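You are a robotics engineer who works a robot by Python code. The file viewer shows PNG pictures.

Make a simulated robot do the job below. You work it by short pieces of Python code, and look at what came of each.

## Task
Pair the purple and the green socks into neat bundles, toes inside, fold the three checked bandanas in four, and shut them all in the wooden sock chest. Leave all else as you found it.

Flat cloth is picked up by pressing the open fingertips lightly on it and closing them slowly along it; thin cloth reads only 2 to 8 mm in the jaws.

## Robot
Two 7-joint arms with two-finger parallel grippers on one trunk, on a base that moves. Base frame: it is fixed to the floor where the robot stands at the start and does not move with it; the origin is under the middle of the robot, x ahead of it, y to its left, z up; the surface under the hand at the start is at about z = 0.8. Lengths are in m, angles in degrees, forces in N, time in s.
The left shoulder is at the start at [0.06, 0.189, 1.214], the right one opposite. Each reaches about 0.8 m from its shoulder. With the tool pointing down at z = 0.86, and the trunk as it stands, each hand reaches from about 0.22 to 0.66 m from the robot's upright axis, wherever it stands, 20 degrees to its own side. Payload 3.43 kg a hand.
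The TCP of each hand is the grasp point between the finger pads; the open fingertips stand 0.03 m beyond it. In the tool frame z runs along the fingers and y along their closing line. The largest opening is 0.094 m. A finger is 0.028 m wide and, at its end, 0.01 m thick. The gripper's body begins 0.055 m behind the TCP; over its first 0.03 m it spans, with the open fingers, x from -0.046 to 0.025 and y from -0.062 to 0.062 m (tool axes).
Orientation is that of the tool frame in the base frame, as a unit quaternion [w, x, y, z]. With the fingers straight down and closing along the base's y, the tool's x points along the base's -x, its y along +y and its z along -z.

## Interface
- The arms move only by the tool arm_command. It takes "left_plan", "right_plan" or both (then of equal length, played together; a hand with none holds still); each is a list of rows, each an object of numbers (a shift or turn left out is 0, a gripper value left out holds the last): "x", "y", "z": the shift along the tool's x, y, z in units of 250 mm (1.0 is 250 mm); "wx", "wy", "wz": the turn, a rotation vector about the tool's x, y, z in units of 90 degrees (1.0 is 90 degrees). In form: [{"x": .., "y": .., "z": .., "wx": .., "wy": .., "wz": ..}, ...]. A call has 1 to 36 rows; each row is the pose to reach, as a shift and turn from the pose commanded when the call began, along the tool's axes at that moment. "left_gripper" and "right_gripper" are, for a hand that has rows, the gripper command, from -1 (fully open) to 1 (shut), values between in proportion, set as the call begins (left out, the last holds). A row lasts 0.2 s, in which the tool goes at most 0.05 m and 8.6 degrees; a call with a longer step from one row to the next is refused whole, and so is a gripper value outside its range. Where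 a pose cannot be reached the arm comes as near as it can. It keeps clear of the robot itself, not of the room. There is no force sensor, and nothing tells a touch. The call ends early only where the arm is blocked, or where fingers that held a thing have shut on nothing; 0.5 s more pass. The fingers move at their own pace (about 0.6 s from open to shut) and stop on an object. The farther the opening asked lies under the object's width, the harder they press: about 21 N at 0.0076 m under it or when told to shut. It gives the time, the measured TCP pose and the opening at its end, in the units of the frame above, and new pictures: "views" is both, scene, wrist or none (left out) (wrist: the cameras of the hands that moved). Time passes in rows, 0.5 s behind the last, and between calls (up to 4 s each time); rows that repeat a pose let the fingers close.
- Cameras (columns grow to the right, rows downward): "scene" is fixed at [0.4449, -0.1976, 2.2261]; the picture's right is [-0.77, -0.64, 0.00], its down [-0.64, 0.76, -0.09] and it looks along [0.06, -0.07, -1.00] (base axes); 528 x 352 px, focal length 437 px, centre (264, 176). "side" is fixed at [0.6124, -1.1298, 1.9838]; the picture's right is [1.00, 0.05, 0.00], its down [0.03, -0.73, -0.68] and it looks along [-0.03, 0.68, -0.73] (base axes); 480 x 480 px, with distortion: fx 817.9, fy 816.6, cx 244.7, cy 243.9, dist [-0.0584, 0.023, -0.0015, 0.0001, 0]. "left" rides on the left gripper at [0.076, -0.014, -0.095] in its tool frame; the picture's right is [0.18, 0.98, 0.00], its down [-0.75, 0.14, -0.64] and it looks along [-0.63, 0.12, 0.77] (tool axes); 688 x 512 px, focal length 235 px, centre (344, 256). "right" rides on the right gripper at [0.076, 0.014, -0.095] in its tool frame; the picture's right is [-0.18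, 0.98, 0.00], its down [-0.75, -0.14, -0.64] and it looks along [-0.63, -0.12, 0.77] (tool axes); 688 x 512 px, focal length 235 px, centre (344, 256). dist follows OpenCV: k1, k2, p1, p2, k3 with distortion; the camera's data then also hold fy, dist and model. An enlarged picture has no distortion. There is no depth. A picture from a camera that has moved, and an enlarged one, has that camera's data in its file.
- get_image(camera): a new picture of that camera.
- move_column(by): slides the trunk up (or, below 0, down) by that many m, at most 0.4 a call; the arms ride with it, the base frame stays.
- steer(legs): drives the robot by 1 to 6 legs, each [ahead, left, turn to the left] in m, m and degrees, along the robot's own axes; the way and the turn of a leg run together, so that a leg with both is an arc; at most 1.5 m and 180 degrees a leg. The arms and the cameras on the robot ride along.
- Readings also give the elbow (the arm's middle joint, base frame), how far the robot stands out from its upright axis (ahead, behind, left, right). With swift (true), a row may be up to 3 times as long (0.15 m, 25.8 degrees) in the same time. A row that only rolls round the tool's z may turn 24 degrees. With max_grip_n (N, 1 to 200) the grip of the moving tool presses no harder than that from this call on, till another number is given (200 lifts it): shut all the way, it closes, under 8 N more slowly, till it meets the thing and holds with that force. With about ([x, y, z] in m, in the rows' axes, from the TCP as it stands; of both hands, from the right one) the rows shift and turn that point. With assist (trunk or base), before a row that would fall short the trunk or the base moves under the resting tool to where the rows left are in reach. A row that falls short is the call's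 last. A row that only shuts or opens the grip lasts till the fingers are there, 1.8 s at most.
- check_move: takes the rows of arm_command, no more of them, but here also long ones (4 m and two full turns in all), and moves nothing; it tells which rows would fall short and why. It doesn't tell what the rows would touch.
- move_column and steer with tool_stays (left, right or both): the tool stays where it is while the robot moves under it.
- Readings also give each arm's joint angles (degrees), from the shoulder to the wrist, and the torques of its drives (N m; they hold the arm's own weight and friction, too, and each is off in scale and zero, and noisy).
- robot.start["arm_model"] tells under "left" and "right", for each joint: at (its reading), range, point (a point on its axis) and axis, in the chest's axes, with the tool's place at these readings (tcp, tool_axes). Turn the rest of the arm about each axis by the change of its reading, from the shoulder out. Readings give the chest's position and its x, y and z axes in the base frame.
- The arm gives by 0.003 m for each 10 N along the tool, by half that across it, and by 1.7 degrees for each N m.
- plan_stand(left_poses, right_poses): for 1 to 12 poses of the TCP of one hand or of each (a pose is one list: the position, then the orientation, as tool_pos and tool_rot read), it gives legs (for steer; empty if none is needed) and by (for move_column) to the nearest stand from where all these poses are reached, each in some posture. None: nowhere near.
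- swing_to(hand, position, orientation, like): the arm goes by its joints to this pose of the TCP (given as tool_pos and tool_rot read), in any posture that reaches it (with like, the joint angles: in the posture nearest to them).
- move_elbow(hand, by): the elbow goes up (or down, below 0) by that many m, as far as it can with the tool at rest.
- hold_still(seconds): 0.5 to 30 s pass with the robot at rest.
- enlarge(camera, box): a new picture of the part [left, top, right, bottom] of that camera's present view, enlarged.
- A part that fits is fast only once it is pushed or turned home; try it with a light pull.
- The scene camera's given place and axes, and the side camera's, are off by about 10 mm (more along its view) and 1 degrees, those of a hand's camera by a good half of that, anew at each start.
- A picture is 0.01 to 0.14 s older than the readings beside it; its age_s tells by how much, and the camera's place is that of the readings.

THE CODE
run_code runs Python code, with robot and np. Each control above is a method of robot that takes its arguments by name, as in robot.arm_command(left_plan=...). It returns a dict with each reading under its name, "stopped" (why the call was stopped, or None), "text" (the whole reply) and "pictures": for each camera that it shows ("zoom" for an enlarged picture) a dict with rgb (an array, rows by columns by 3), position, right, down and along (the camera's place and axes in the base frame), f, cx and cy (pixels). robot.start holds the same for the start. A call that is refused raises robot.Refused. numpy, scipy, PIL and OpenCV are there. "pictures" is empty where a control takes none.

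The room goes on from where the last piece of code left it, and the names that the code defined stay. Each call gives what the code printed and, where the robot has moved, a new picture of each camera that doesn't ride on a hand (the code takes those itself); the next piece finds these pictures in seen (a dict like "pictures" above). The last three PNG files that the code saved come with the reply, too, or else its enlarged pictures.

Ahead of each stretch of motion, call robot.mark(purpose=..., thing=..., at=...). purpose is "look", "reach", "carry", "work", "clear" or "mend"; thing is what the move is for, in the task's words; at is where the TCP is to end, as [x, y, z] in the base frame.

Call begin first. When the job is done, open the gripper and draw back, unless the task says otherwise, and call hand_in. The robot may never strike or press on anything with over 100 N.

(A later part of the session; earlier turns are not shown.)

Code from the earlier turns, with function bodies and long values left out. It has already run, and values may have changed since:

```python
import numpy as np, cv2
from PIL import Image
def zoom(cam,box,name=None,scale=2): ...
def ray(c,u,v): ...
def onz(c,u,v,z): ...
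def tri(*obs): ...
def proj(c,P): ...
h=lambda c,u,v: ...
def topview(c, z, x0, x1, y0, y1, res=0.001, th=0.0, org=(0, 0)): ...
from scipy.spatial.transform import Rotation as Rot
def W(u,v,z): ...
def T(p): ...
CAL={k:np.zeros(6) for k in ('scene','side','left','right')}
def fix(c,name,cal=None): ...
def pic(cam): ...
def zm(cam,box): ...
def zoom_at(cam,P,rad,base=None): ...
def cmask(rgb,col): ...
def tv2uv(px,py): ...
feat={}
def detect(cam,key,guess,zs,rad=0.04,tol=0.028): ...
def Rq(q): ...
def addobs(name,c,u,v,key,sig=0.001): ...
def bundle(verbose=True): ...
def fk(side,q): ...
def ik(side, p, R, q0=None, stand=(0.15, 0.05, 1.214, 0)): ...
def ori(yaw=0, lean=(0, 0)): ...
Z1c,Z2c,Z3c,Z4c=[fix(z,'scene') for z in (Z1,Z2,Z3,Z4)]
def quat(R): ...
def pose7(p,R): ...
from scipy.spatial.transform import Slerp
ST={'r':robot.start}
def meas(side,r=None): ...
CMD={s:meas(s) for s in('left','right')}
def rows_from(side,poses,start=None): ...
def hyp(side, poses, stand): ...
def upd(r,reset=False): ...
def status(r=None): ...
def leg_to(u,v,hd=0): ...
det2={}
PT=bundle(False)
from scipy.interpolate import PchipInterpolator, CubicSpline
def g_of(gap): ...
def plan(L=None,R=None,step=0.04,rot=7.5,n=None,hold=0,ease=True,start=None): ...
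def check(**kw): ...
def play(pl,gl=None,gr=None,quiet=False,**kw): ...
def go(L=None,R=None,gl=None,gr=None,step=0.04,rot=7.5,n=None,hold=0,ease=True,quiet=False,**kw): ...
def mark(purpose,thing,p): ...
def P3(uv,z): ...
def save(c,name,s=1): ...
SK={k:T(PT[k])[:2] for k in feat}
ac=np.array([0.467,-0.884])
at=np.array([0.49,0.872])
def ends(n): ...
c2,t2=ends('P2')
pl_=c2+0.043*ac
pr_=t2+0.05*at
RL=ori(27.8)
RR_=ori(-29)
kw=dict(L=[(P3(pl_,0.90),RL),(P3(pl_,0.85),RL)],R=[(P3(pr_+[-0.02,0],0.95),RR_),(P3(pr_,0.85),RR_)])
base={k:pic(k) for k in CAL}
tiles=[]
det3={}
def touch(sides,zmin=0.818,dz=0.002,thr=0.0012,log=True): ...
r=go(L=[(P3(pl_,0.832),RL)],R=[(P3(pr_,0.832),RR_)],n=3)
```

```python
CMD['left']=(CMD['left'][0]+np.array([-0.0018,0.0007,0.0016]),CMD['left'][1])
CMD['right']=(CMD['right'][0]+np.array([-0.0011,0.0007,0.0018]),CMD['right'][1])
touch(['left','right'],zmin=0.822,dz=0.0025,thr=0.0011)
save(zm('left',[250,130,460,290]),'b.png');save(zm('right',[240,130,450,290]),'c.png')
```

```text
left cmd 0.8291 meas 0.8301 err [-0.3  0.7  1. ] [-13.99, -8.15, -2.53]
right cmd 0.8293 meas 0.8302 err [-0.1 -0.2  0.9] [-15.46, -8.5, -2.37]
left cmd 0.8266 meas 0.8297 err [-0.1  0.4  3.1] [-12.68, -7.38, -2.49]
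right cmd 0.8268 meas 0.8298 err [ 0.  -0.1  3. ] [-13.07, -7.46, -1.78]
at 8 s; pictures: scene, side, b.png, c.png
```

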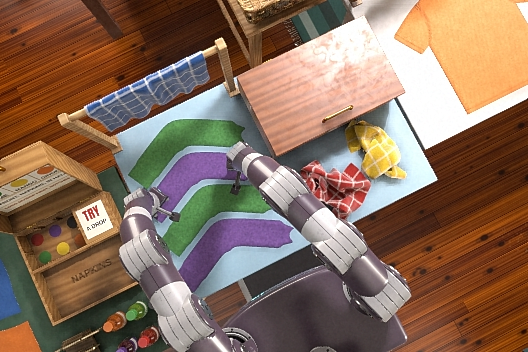

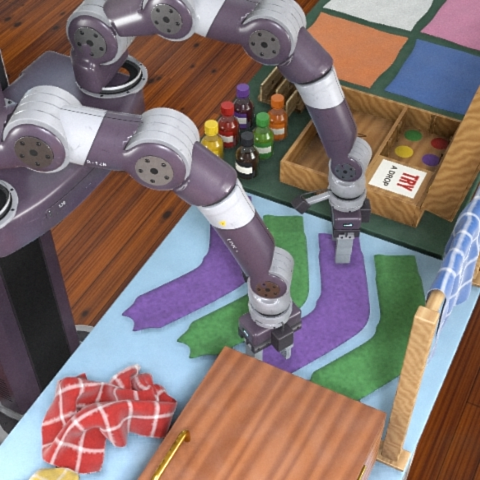

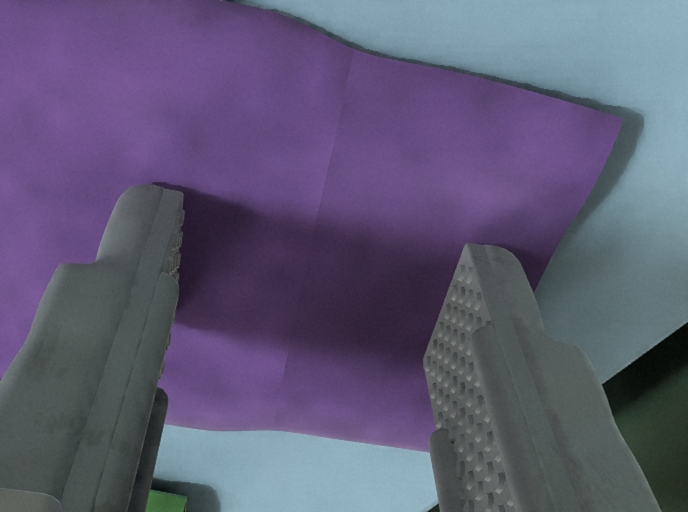

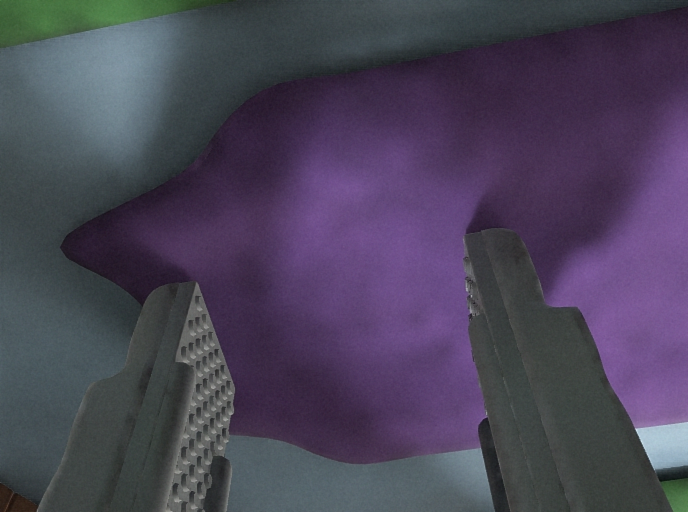

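```python
mark('reach','purple sock',P3(pr_+0.022*at,0.8285))
pl2=pl_+0.022*ac;pr2=pr_+0.022*at
r=go(L=[(P3(pl2,0.8288),RL)],R=[(P3(pr2,0.8288),RR_)],n=5,ease=False,hold=1,gl=0,gr=0,max_grip_n=20)
save(zm('left',[200,90,500,320]),'b.png');save(zm('right',[190,90,490,320]),'c.png');save(zm('side',[230,210,400,380]),'a.png',1.5)
```

```text
left pos [0.6941 0.2557 0.8299] err mm [0.  0.1 1.1] deg [0.2 0.1 0.3] gap 0.0044 q [5.1, 65.4, 18.6, 69.1, -0.4, 26.9, 23.2]
right pos [ 0.6841 -0.0015  0.83  ] err mm [-1.  -0.3  1.2] deg [-0.  -0.1  0.2] gap 0.0042 q [-20.0, 69.3, 14.1, 66.8, 0.0, 29.6, 48.9]
t 10.1 stand [0.1778 0.0237] 0.2 chest z 1.2134 stopped None
at 10 s; pictures: scene, side, b.png, c.png, a.png
```

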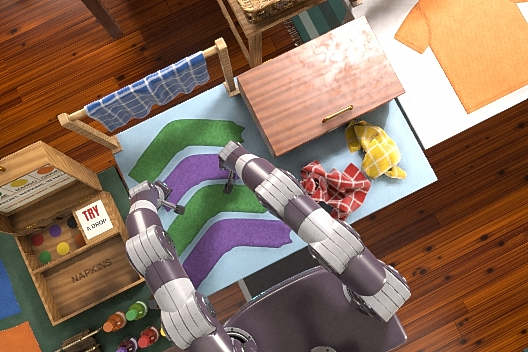

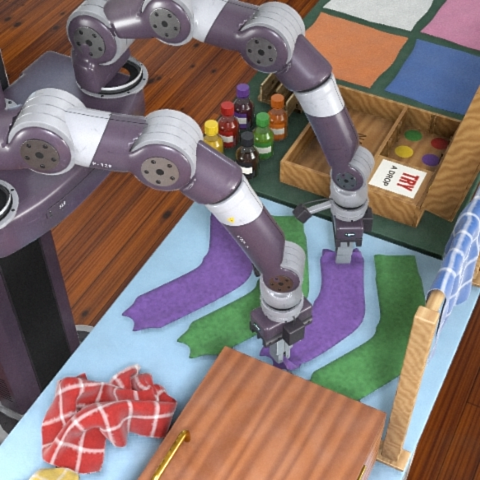

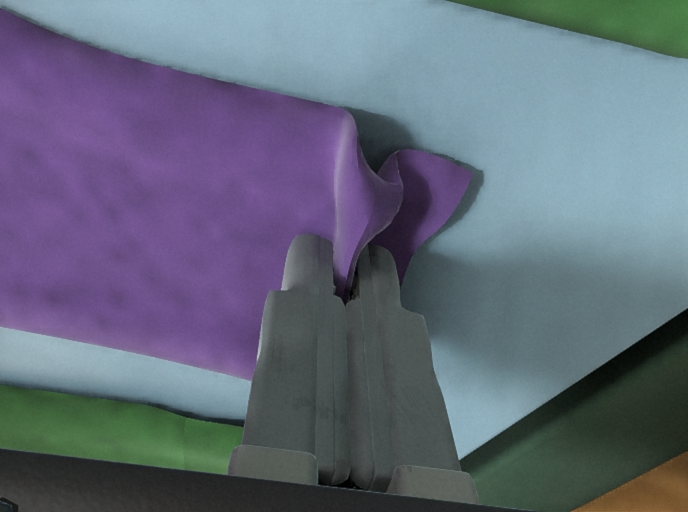

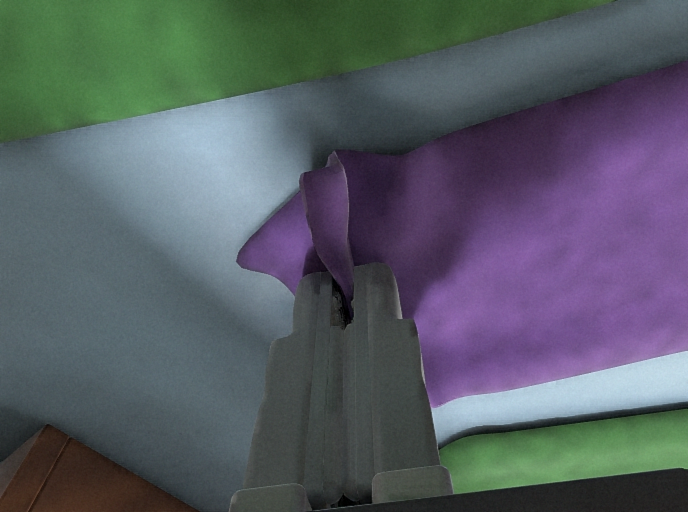

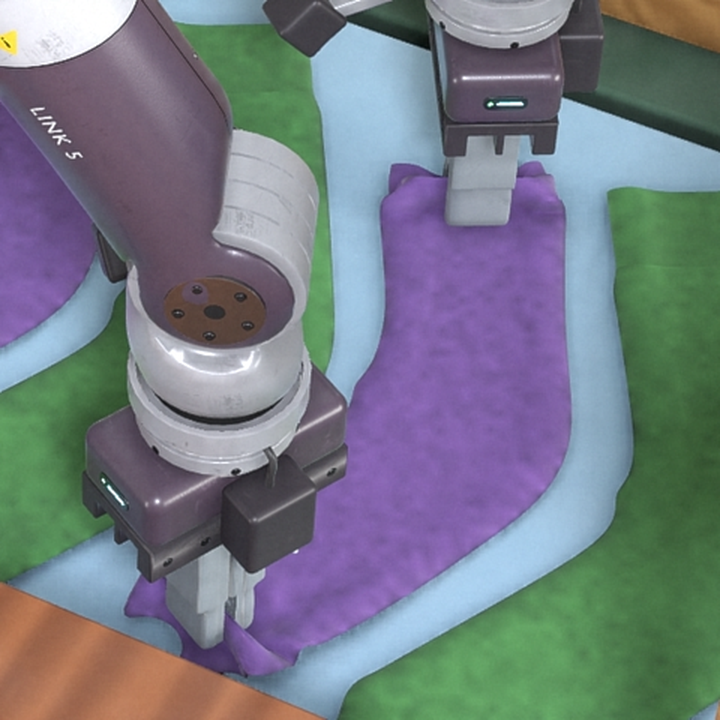

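```python
c1,t1=ends('P1');dL=c1-c2;dR=t1-t2;print(dL,dR)
tl=pl2+dL;tr=pr2+dR
mark('carry','purple sock',P3(tr,0.835))
r=go(L=[(P3(pl2+[0,0],0.90),RL),(P3(pl2+[-0.04,0],0.955),RL),(P3(tl+[0.09,0],0.955),RL)],R=[(P3(pr2+[0,0],0.90),RR_),(P3(pr2+[-0.04,0],0.955),RR_),(P3(tr+[0.09,0],0.955),RR_)],step=0.03)
save(pic('left'),'b.png');save(pic('right'),'c.png');save(zm('side',[100,140,400,400]),'a.png',2)
```

```text
[-0.24    0.0002] [-0.2399 -0.0004]
left pos [0.5439 0.2563 0.9557] err mm [-0.2  0.5  0.7] deg [0.2 0.1 0.3] gap 0.0044 q [7.7, 24.5, 31.5, 111.4, -1.0, 12.6, 21.3]
right pos [ 0.5352 -0.0021  0.9544] err mm [ 0.  -0.5 -0.6] deg [-0.  -0.1  0.2] gap 0.004 q [-28.5, 29.7, 26.7, 107.6, -0.3, 15.8, 57.6]
t 12.5 stand [0.1778 0.0237] 0.2 chest z 1.2134 stopped None
at 13 s; pictures: scene, side, b.png, c.png, a.png
```

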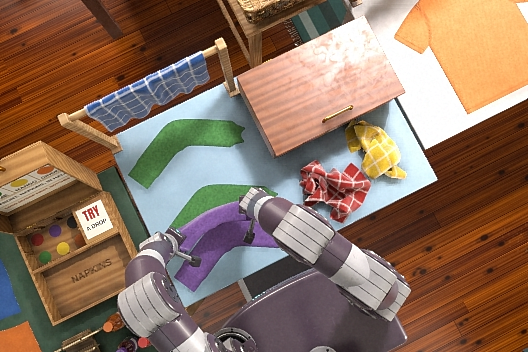

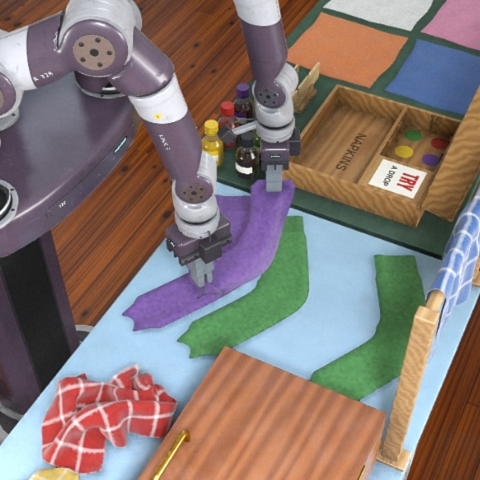

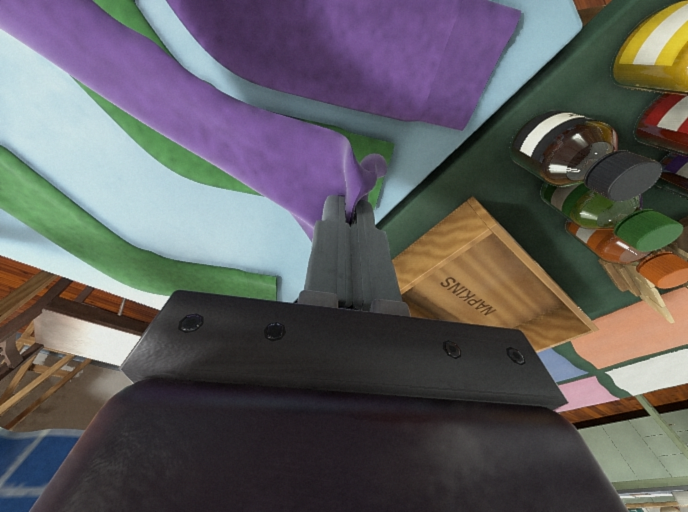

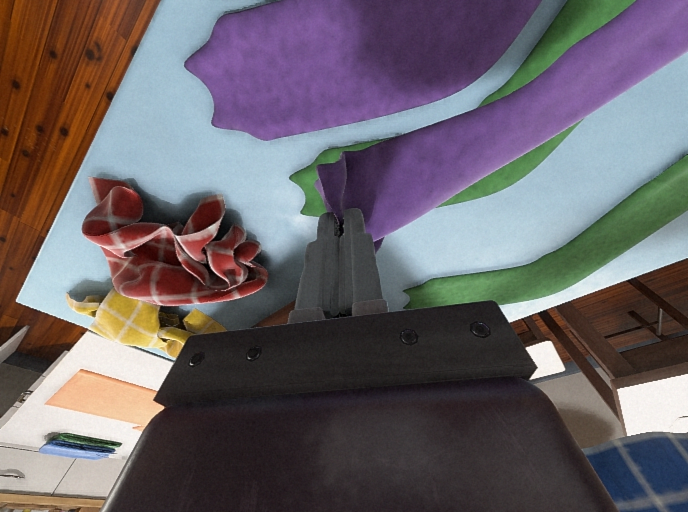

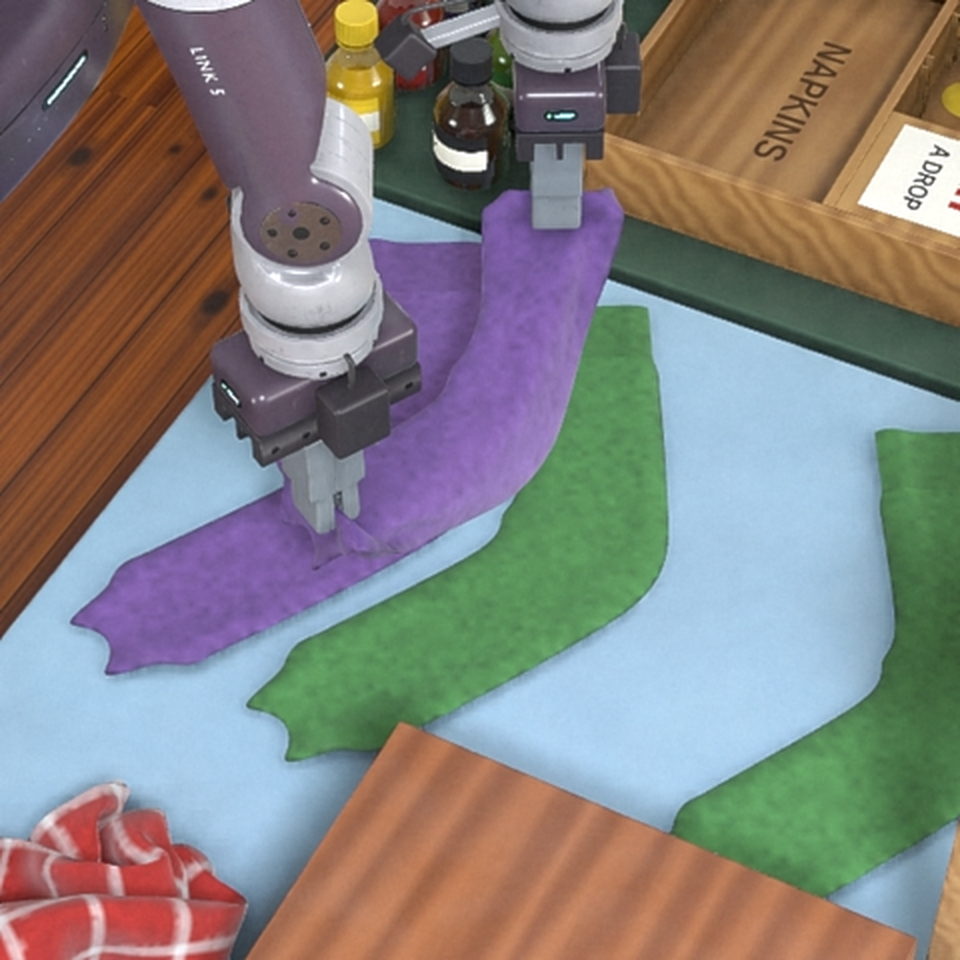

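```python
a=zm('scene',[150,170,300,290]);b=zm('side',[170,170,330,330])
save(a,'a.png',2);save(b,'b.png',2)
for z in (0.81,0.83,0.85): print(z,T(onz(*h(b,640,620),z)))
```

```text
0.81 [0.6026 0.1573 0.81  ]
0.83 [0.6099 0.1415 0.83  ]
0.85 [0.6171 0.1257 0.85  ]
at 13 s; pictures: a.png, b.png
```

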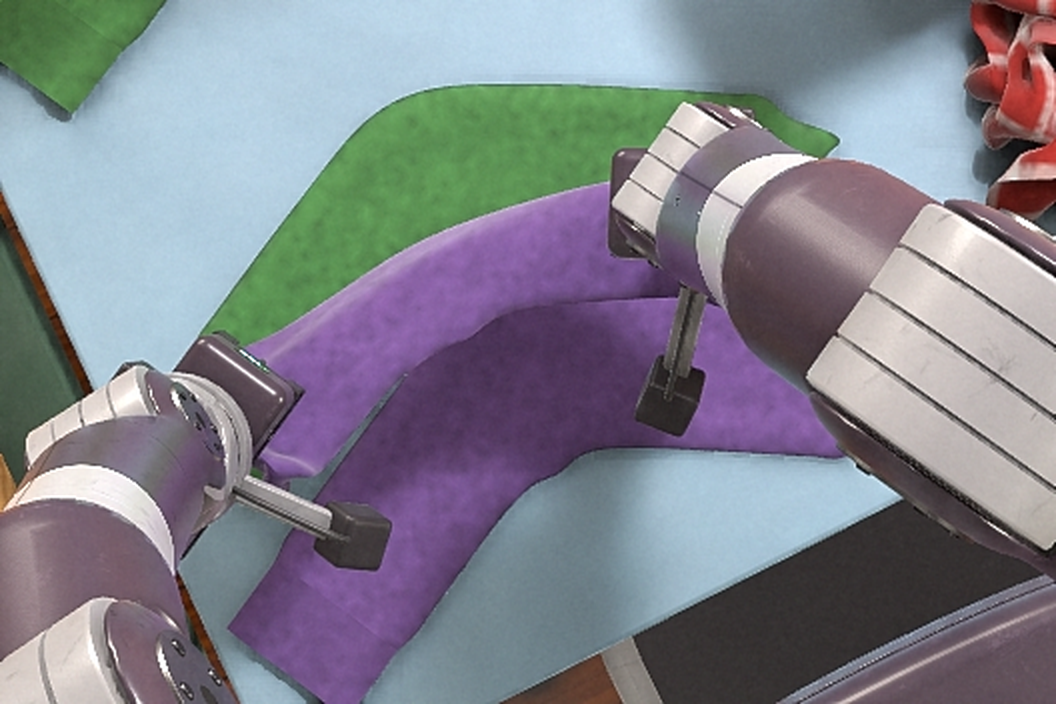

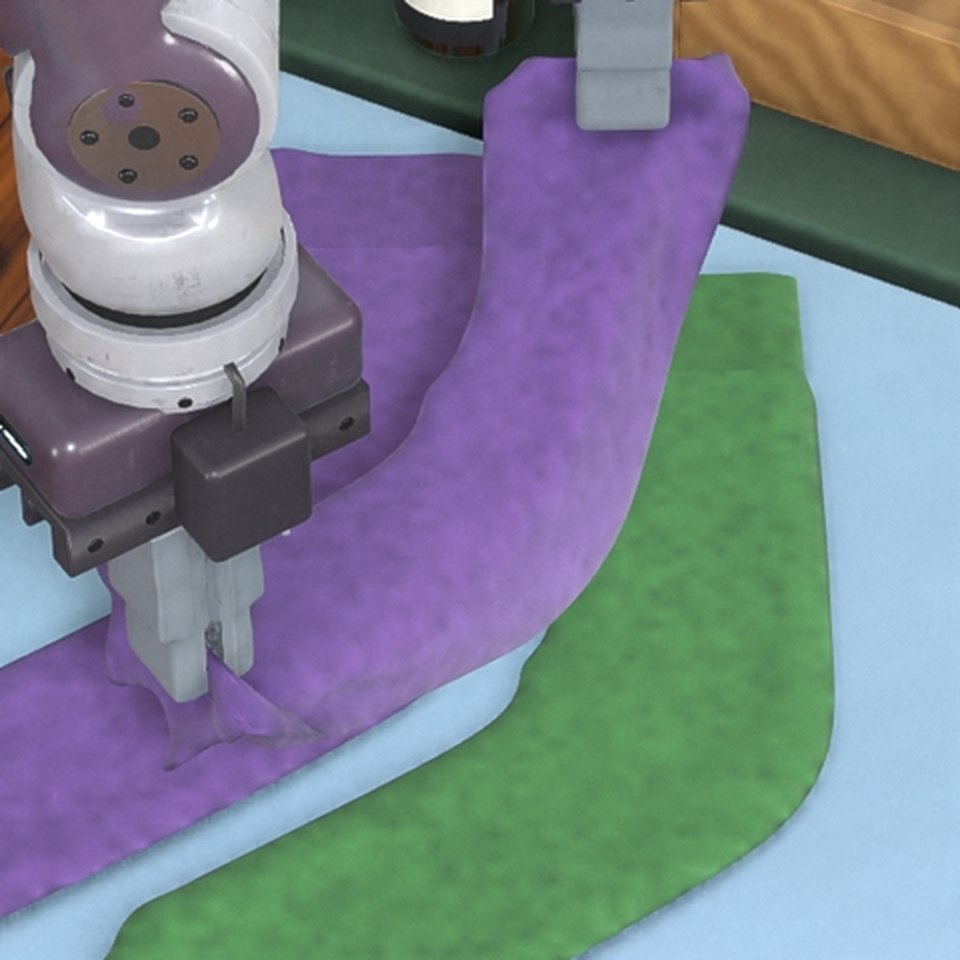

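```python
print([T(onz(*h(a,420,245),z)) for z in (0.82,0.85)], T(tri(h(a,420,245),h(b,570,605))[0]))
print('P1 heel',T(onz(*h(Z1c,555,428),0.80)))
arc=[(0.056,0.94),(0.03,0.915),(0.01,0.88),(0.001,0.85),(0,0.8375)]
mark('carry','purple sock',P3(tr,0.8375))
r=go(L=[(P3(tl+[du,0],z),RL) for du,z in arc],R=[(P3(tr+[du,0],z),RR_) for du,z in arc],step=0.02)
save(pic('left'),'b.png');save(pic('right'),'c.png');save(zm('side',[100,140,400,400]),'a.png',2)
```

```text
[array([0.5975, 0.1482, 0.82  ]), array([0.5951, 0.145 , 0.85  ])] [0.5916 0.1438 0.8269]
P1 heel [0.5545 0.1321 0.8   ]
left pos [0.4536 0.2562 0.8379] err mm [-0.5  0.4  0.4] deg [ 0.1 -0.2  0.2] gap 0.0044 q [11.0, 39.9, 45.4, 111.0, 0.2, -16.5, 16.8]
right pos [ 0.4445 -0.0017  0.8373] err mm [-0.6 -0.1 -0.2] deg [-0.  -0.1  0.2] gap 0.004 q [-38.1, 46.5, 33.6, 110.3, 0.7, -10.5, 66.3]
t 15.3 stand [0.1778 0.0237] 0.2 chest z 1.2126 stopped None
at 16 s; pictures: scene, side, b.png, c.png, a.png
```

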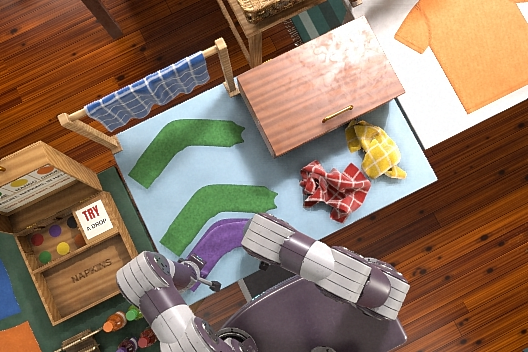

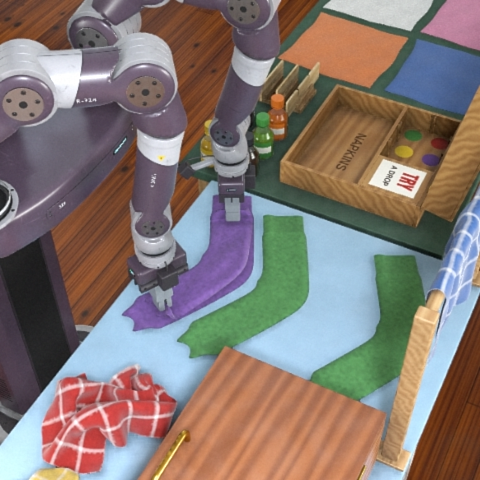

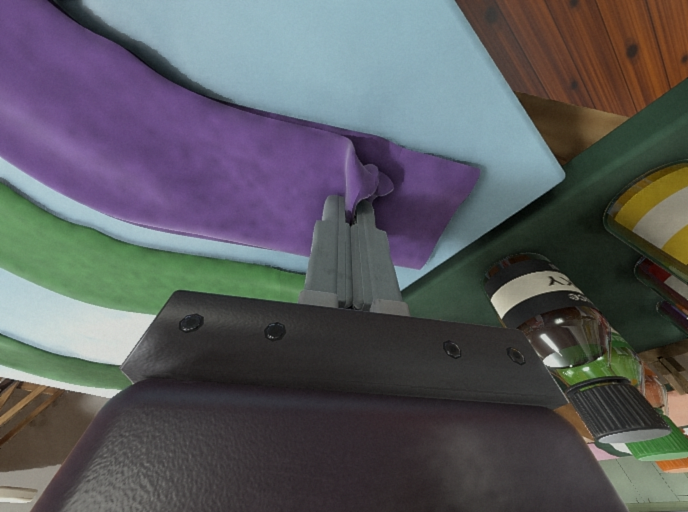

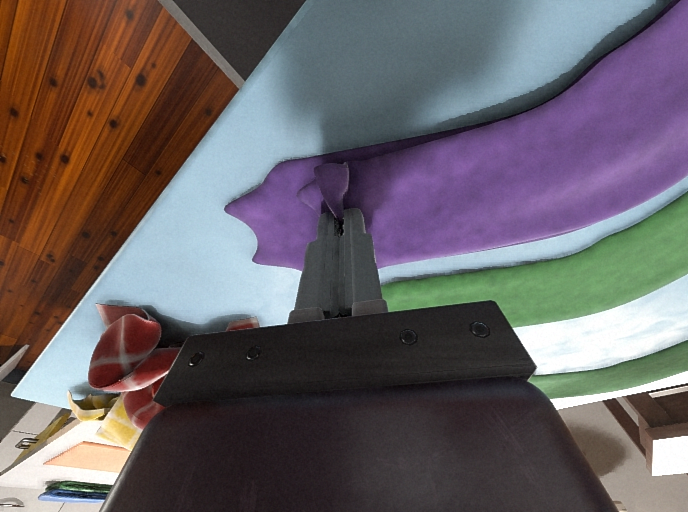

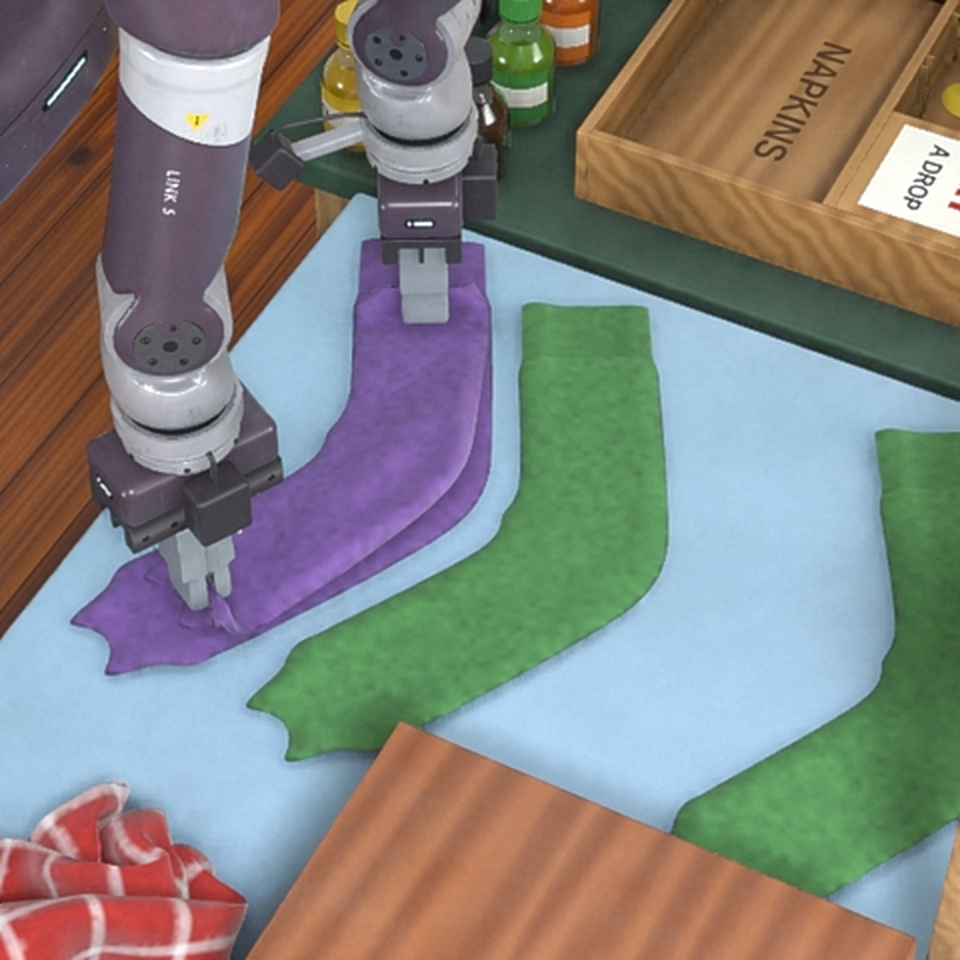

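```python
a=zm('scene',[170,195,290,285]);b=zm('side',[160,200,290,330])
save(a,'a.png',2);save(b,'b.png',2)
save(zm('right',[380,0,688,260]),'c.png',1.5)
```

```text
at 16 s; pictures: a.png, b.png, c.png
```

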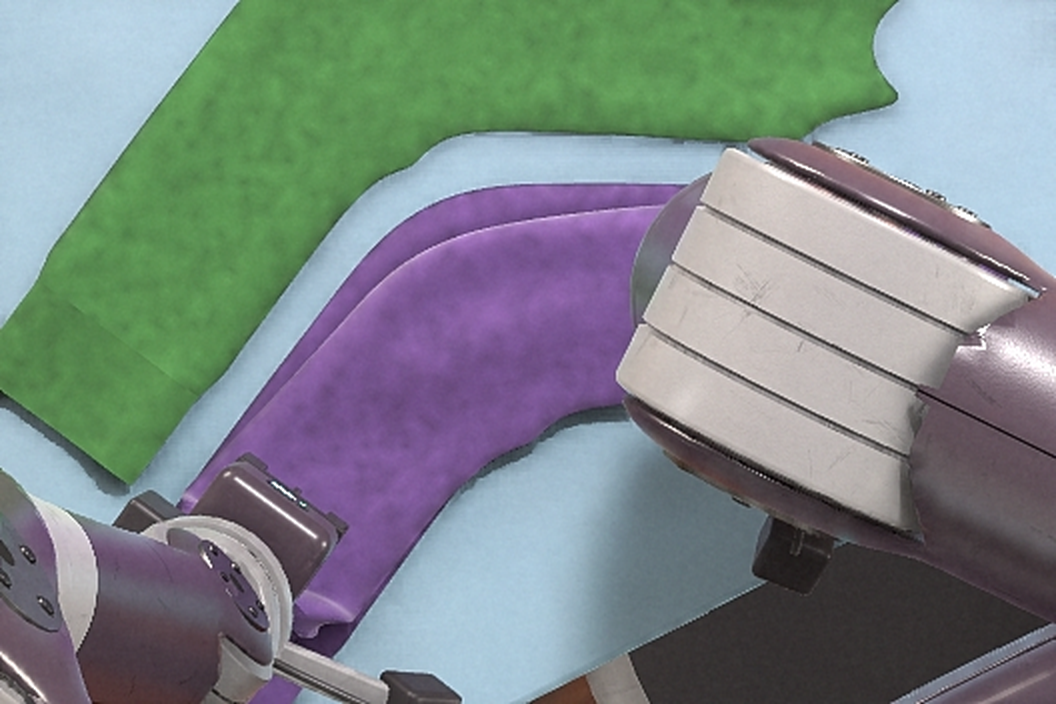

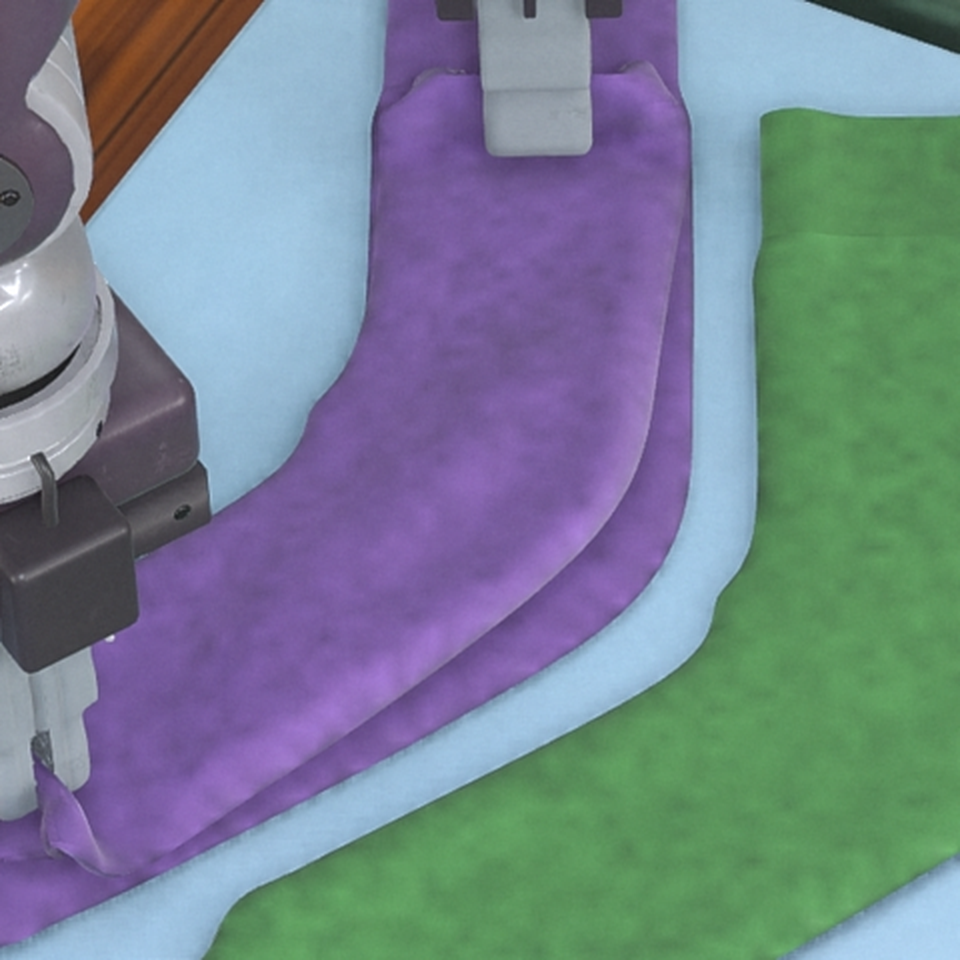

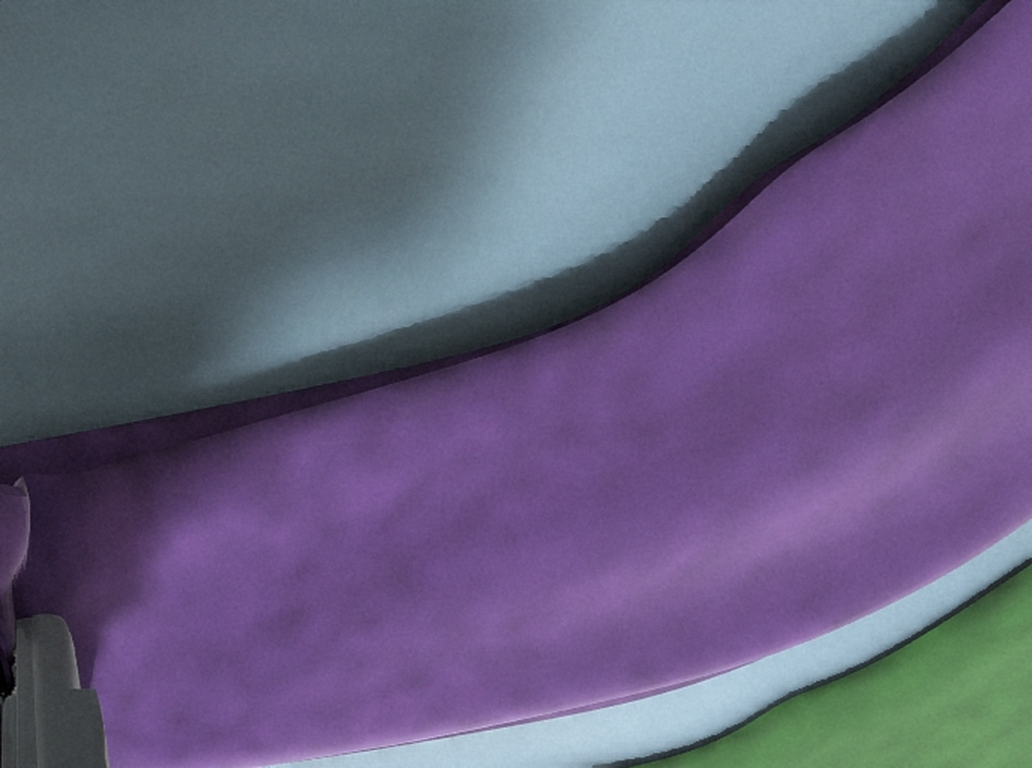

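```python
mark('clear','purple sock',P3(pr_+dR,0.8375))
r=go(L=[(P3(pl_+dL,0.8375),RL)],R=[(P3(pr_+dR,0.8375),RR_)],n=2,ease=False,gl=0.055,gr=0.055)
save(zm('left',[200,90,500,320]),'b.png');save(zm('right',[190,90,490,320]),'c.png');save(zm('side',[110,180,290,360]),'a.png',2)
```

```text
left pos [0.4437 0.2758 0.8376] err mm [-0.2  0.6  0.1] deg [-0.1 -0.1  0.3] gap 0.0551 q [16.7, 39.7, 46.0, 111.5, -0.2, -17.3, 11.5]
right pos [ 0.4341 -0.0206  0.837 ] err mm [-0.3  0.2 -0.5] deg [ 0.   0.  -0.1] gap 0.0549 q [-36.0, 45.6, 35.7, 112.7, 0.0, -14.1, 65.1]
t 16.5 stand [0.1778 0.0237] 0.2 chest z 1.2125 stopped None
at 17 s; pictures: scene, side, b.png, c.png, a.png
```

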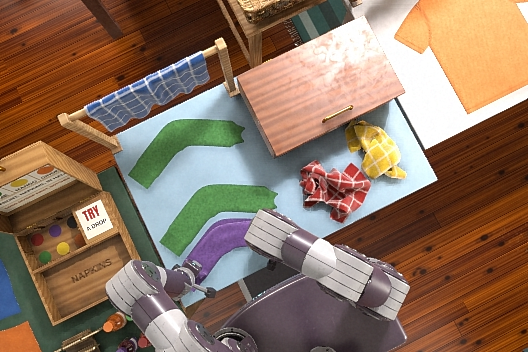

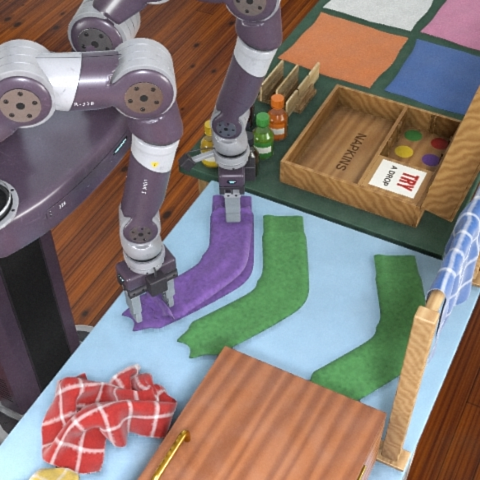

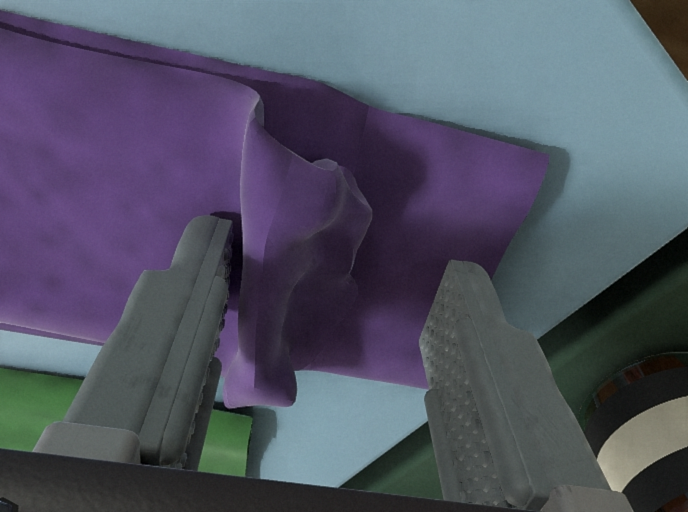

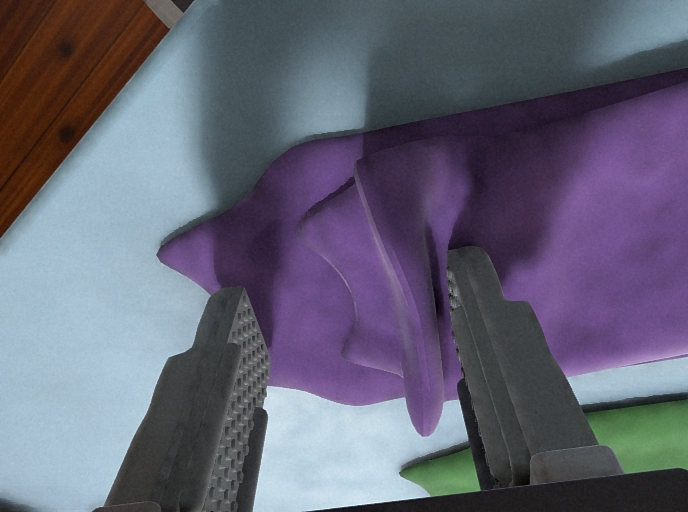

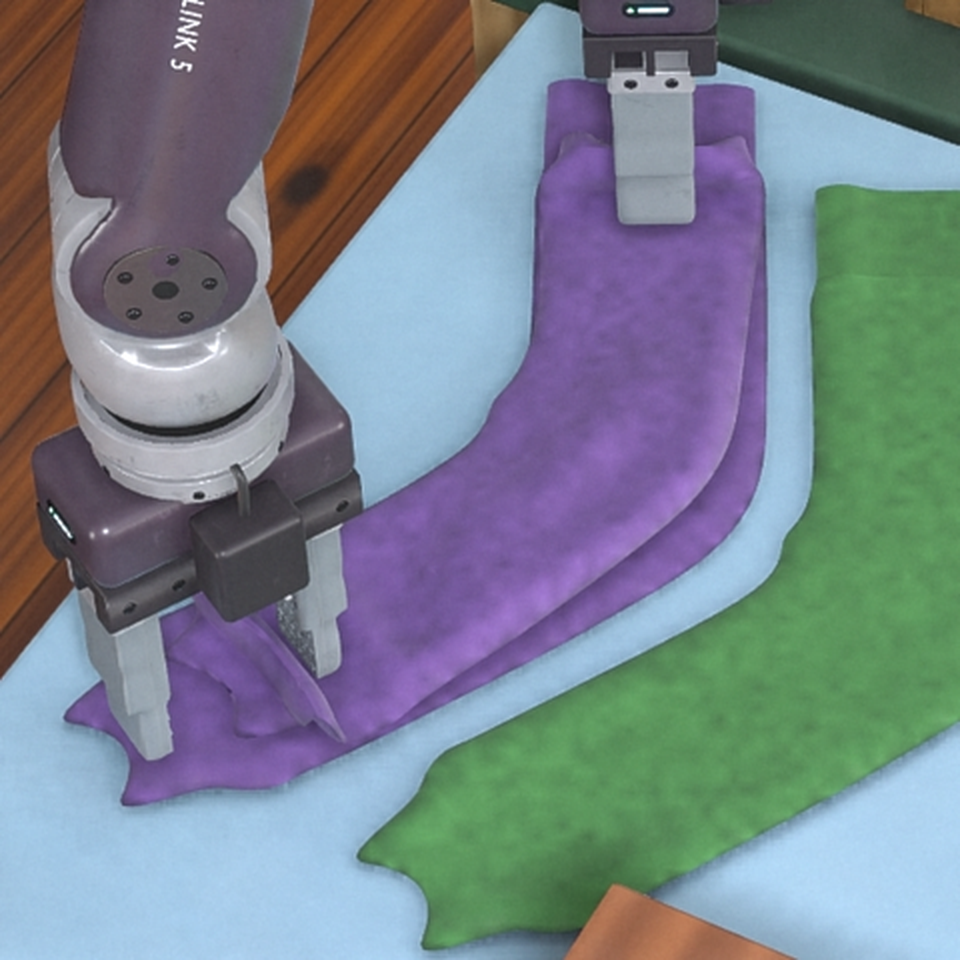

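```python
a=zm('left',[270,130,430,290]);b=zm('right',[260,130,420,300])
def overlay(c,side,z,name,s=1.5):
    im=cv2.resize(c['rgb'],None,fx=s,fy=s,interpolation=cv2.INTER_CUBIC)
    p,R=meas(side)
    for y in np.arange(-0.05,0.0501,0.01):
        for x in (-0.04,-0.014,0,0.014,0.04):
            P=p+R@[x,y,0];P[2]=z
            q=proj(c,W(*P))*s;cv2.circle(im,(int(q[0]),int(q[1])),3,(255,255,0) if abs(y)>1e-6 else (255,0,0),-1)
    save(im,name)
overlay(a,'left',0.806,'a.png');overlay(b,'right',0.806,'b.png')
```

```text
at 17 s; pictures: a.png, b.png
```

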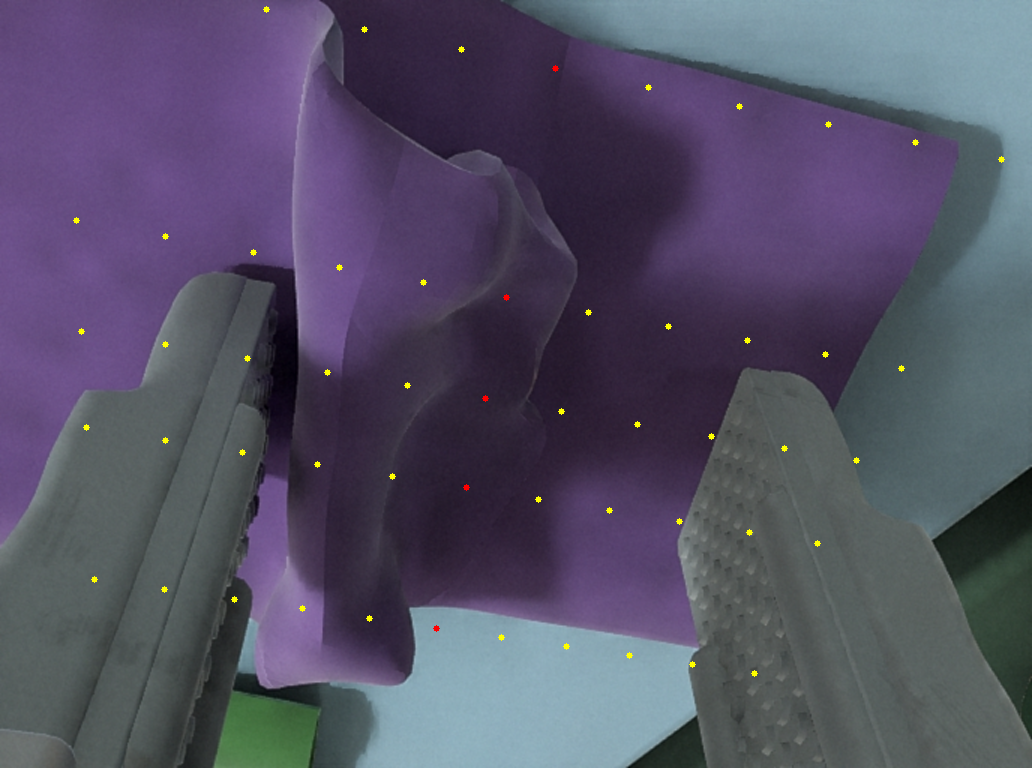

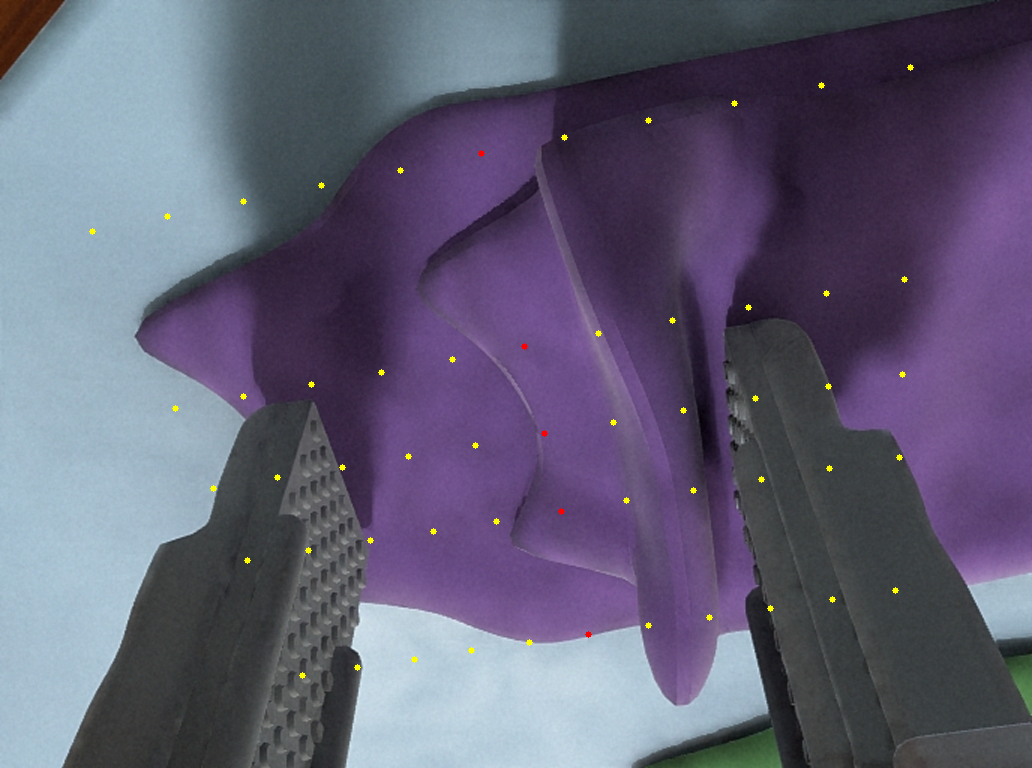

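```python
mark('work','purple socks',P3(pr_+dR,0.833))
cl=pl_+dL+0.018*ac;cr=pr_+dR+0.018*at
r=go(L=[(P3(pl_+dL+0.006*ac,0.856),RL),(P3(cl,0.856),RL),(P3(cl,0.8335),RL)],R=[(P3(pr_+dR+0.006*at,0.852),RR_),(P3(cr,0.852),RR_),(P3(cr,0.8335),RR_)],step=0.012,gl=0.036,gr=0.034) if False else None
r=go(L=[(P3(pl_+dL+0.003*ac,0.856),RL)],R=[(P3(pr_+dR+0.003*at,0.852),RR_)],n=1,quiet=True)
r=go(L=[(P3(cl,0.856),RL),(P3(cl,0.8335),RL)],R=[(P3(cr,0.852),RR_),(P3(cr,0.8335),RR_)],step=0.012,gl=0.020,gr=0.019)
save(zm('left',[200,90,500,320]),'b.png');save(zm('right',[190,90,490,320]),'c.png')
```

```text
left pos [0.4519 0.2599 0.834 ] err mm [-0.3  0.6  0.5] deg [-0.1  0.1  0.2] gap 0.0202 q [12.0, 40.6, 45.8, 110.2, 0.0, -16.6, 15.9]
right pos [ 0.443  -0.0051  0.8343] err mm [-0.2  0.1  0.8] deg [-0.1  0.  -0.1] gap 0.0187 q [-37.7, 46.8, 34.2, 110.0, 0.2, -11.0, 66.7]
t 18.4 stand [0.1778 0.0237] 0.2 chest z 1.2127 stopped None
at 18 s; pictures: scene, side, b.png, c.png
```

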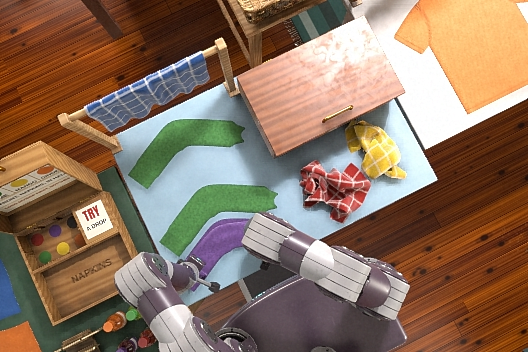

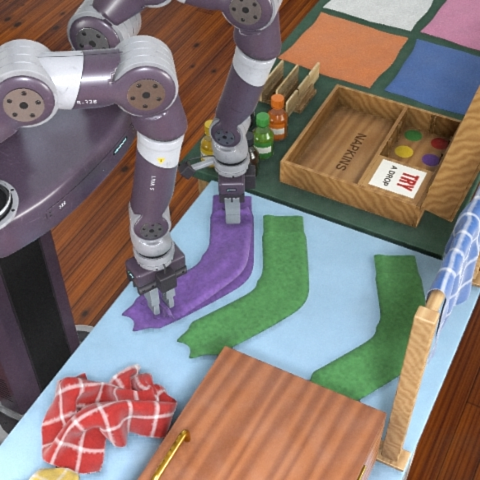

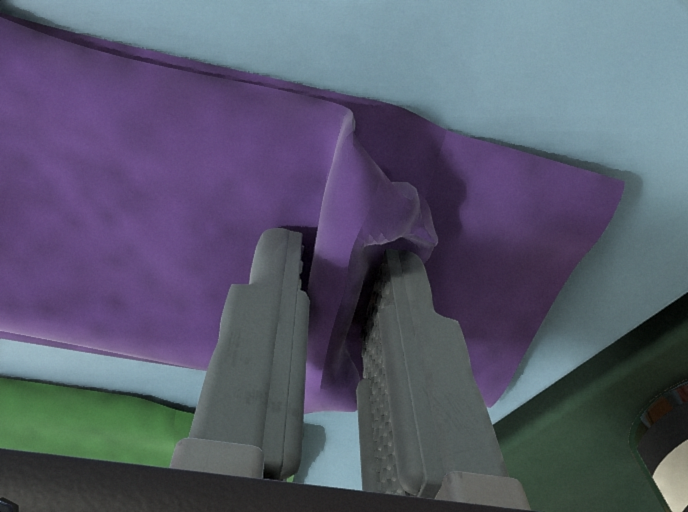

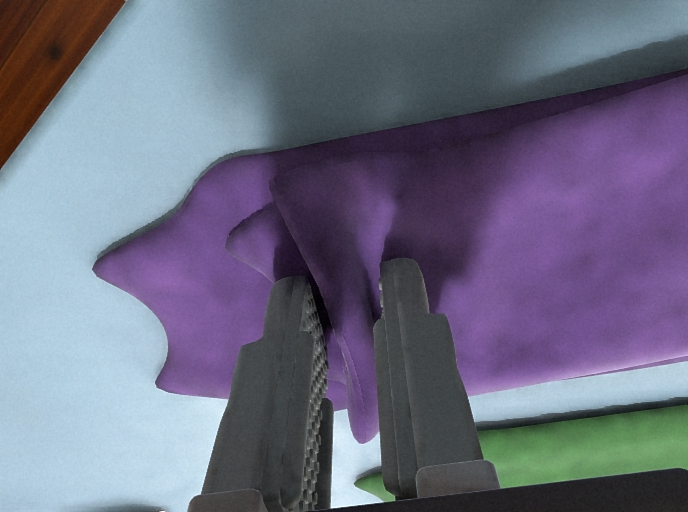

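```python
for k in (1,2):
    d=0.0095*k
    r=go(L=[(P3(cl-d*ac,0.8328),RL)],R=[(P3(cr-d*at,0.8328),RR_)],n=1,gl=0.020+2*d,gr=0.019+2*d)
save(zm('left',[200,90,500,320]),'b.png');save(zm('right',[190,90,490,320]),'c.png');save(zm('side',[110,180,290,360]),'a.png',2)
```

```text
left pos [0.4476 0.2681 0.8334] err mm [-0.2  0.4  0.6] deg [-0.2  0.1  0.2] gap 0.039 q [14.5, 40.6, 46.0, 110.3, -0.4, -16.9, 13.9]
right pos [ 0.4385 -0.0126  0.834 ] err mm [-0.1  0.8  1.2] deg [ 0.1 -0.   0. ] gap 0.0377 q [-36.8, 46.4, 35.2, 111.1, -0.2, -12.8, 66.1]
t 19.2 stand [0.1778 0.0237] 0.2 chest z 1.2126 stopped None
left pos [0.4431 0.2758 0.8332] err mm [-0.3 -0.3  0.4] deg [-0.1 -0.2  0.2] gap 0.0576 q [16.8, 40.5, 46.5, 110.6, -0.1, -17.7, 11.3]
right pos [ 0.4343 -0.0208  0.8339] err mm [0.4 0.9 1.1] deg [ 0.2 -0.1  0. ] gap 0.0569 q [-35.8, 46.0, 36.2, 112.2, -0.5, -14.8, 65.4]
t 20.1 stand [0.1778 0.0237] 0.2 chest z 1.2126 stopped None
at 21 s; pictures: scene, side, b.png, c.png, a.png
```

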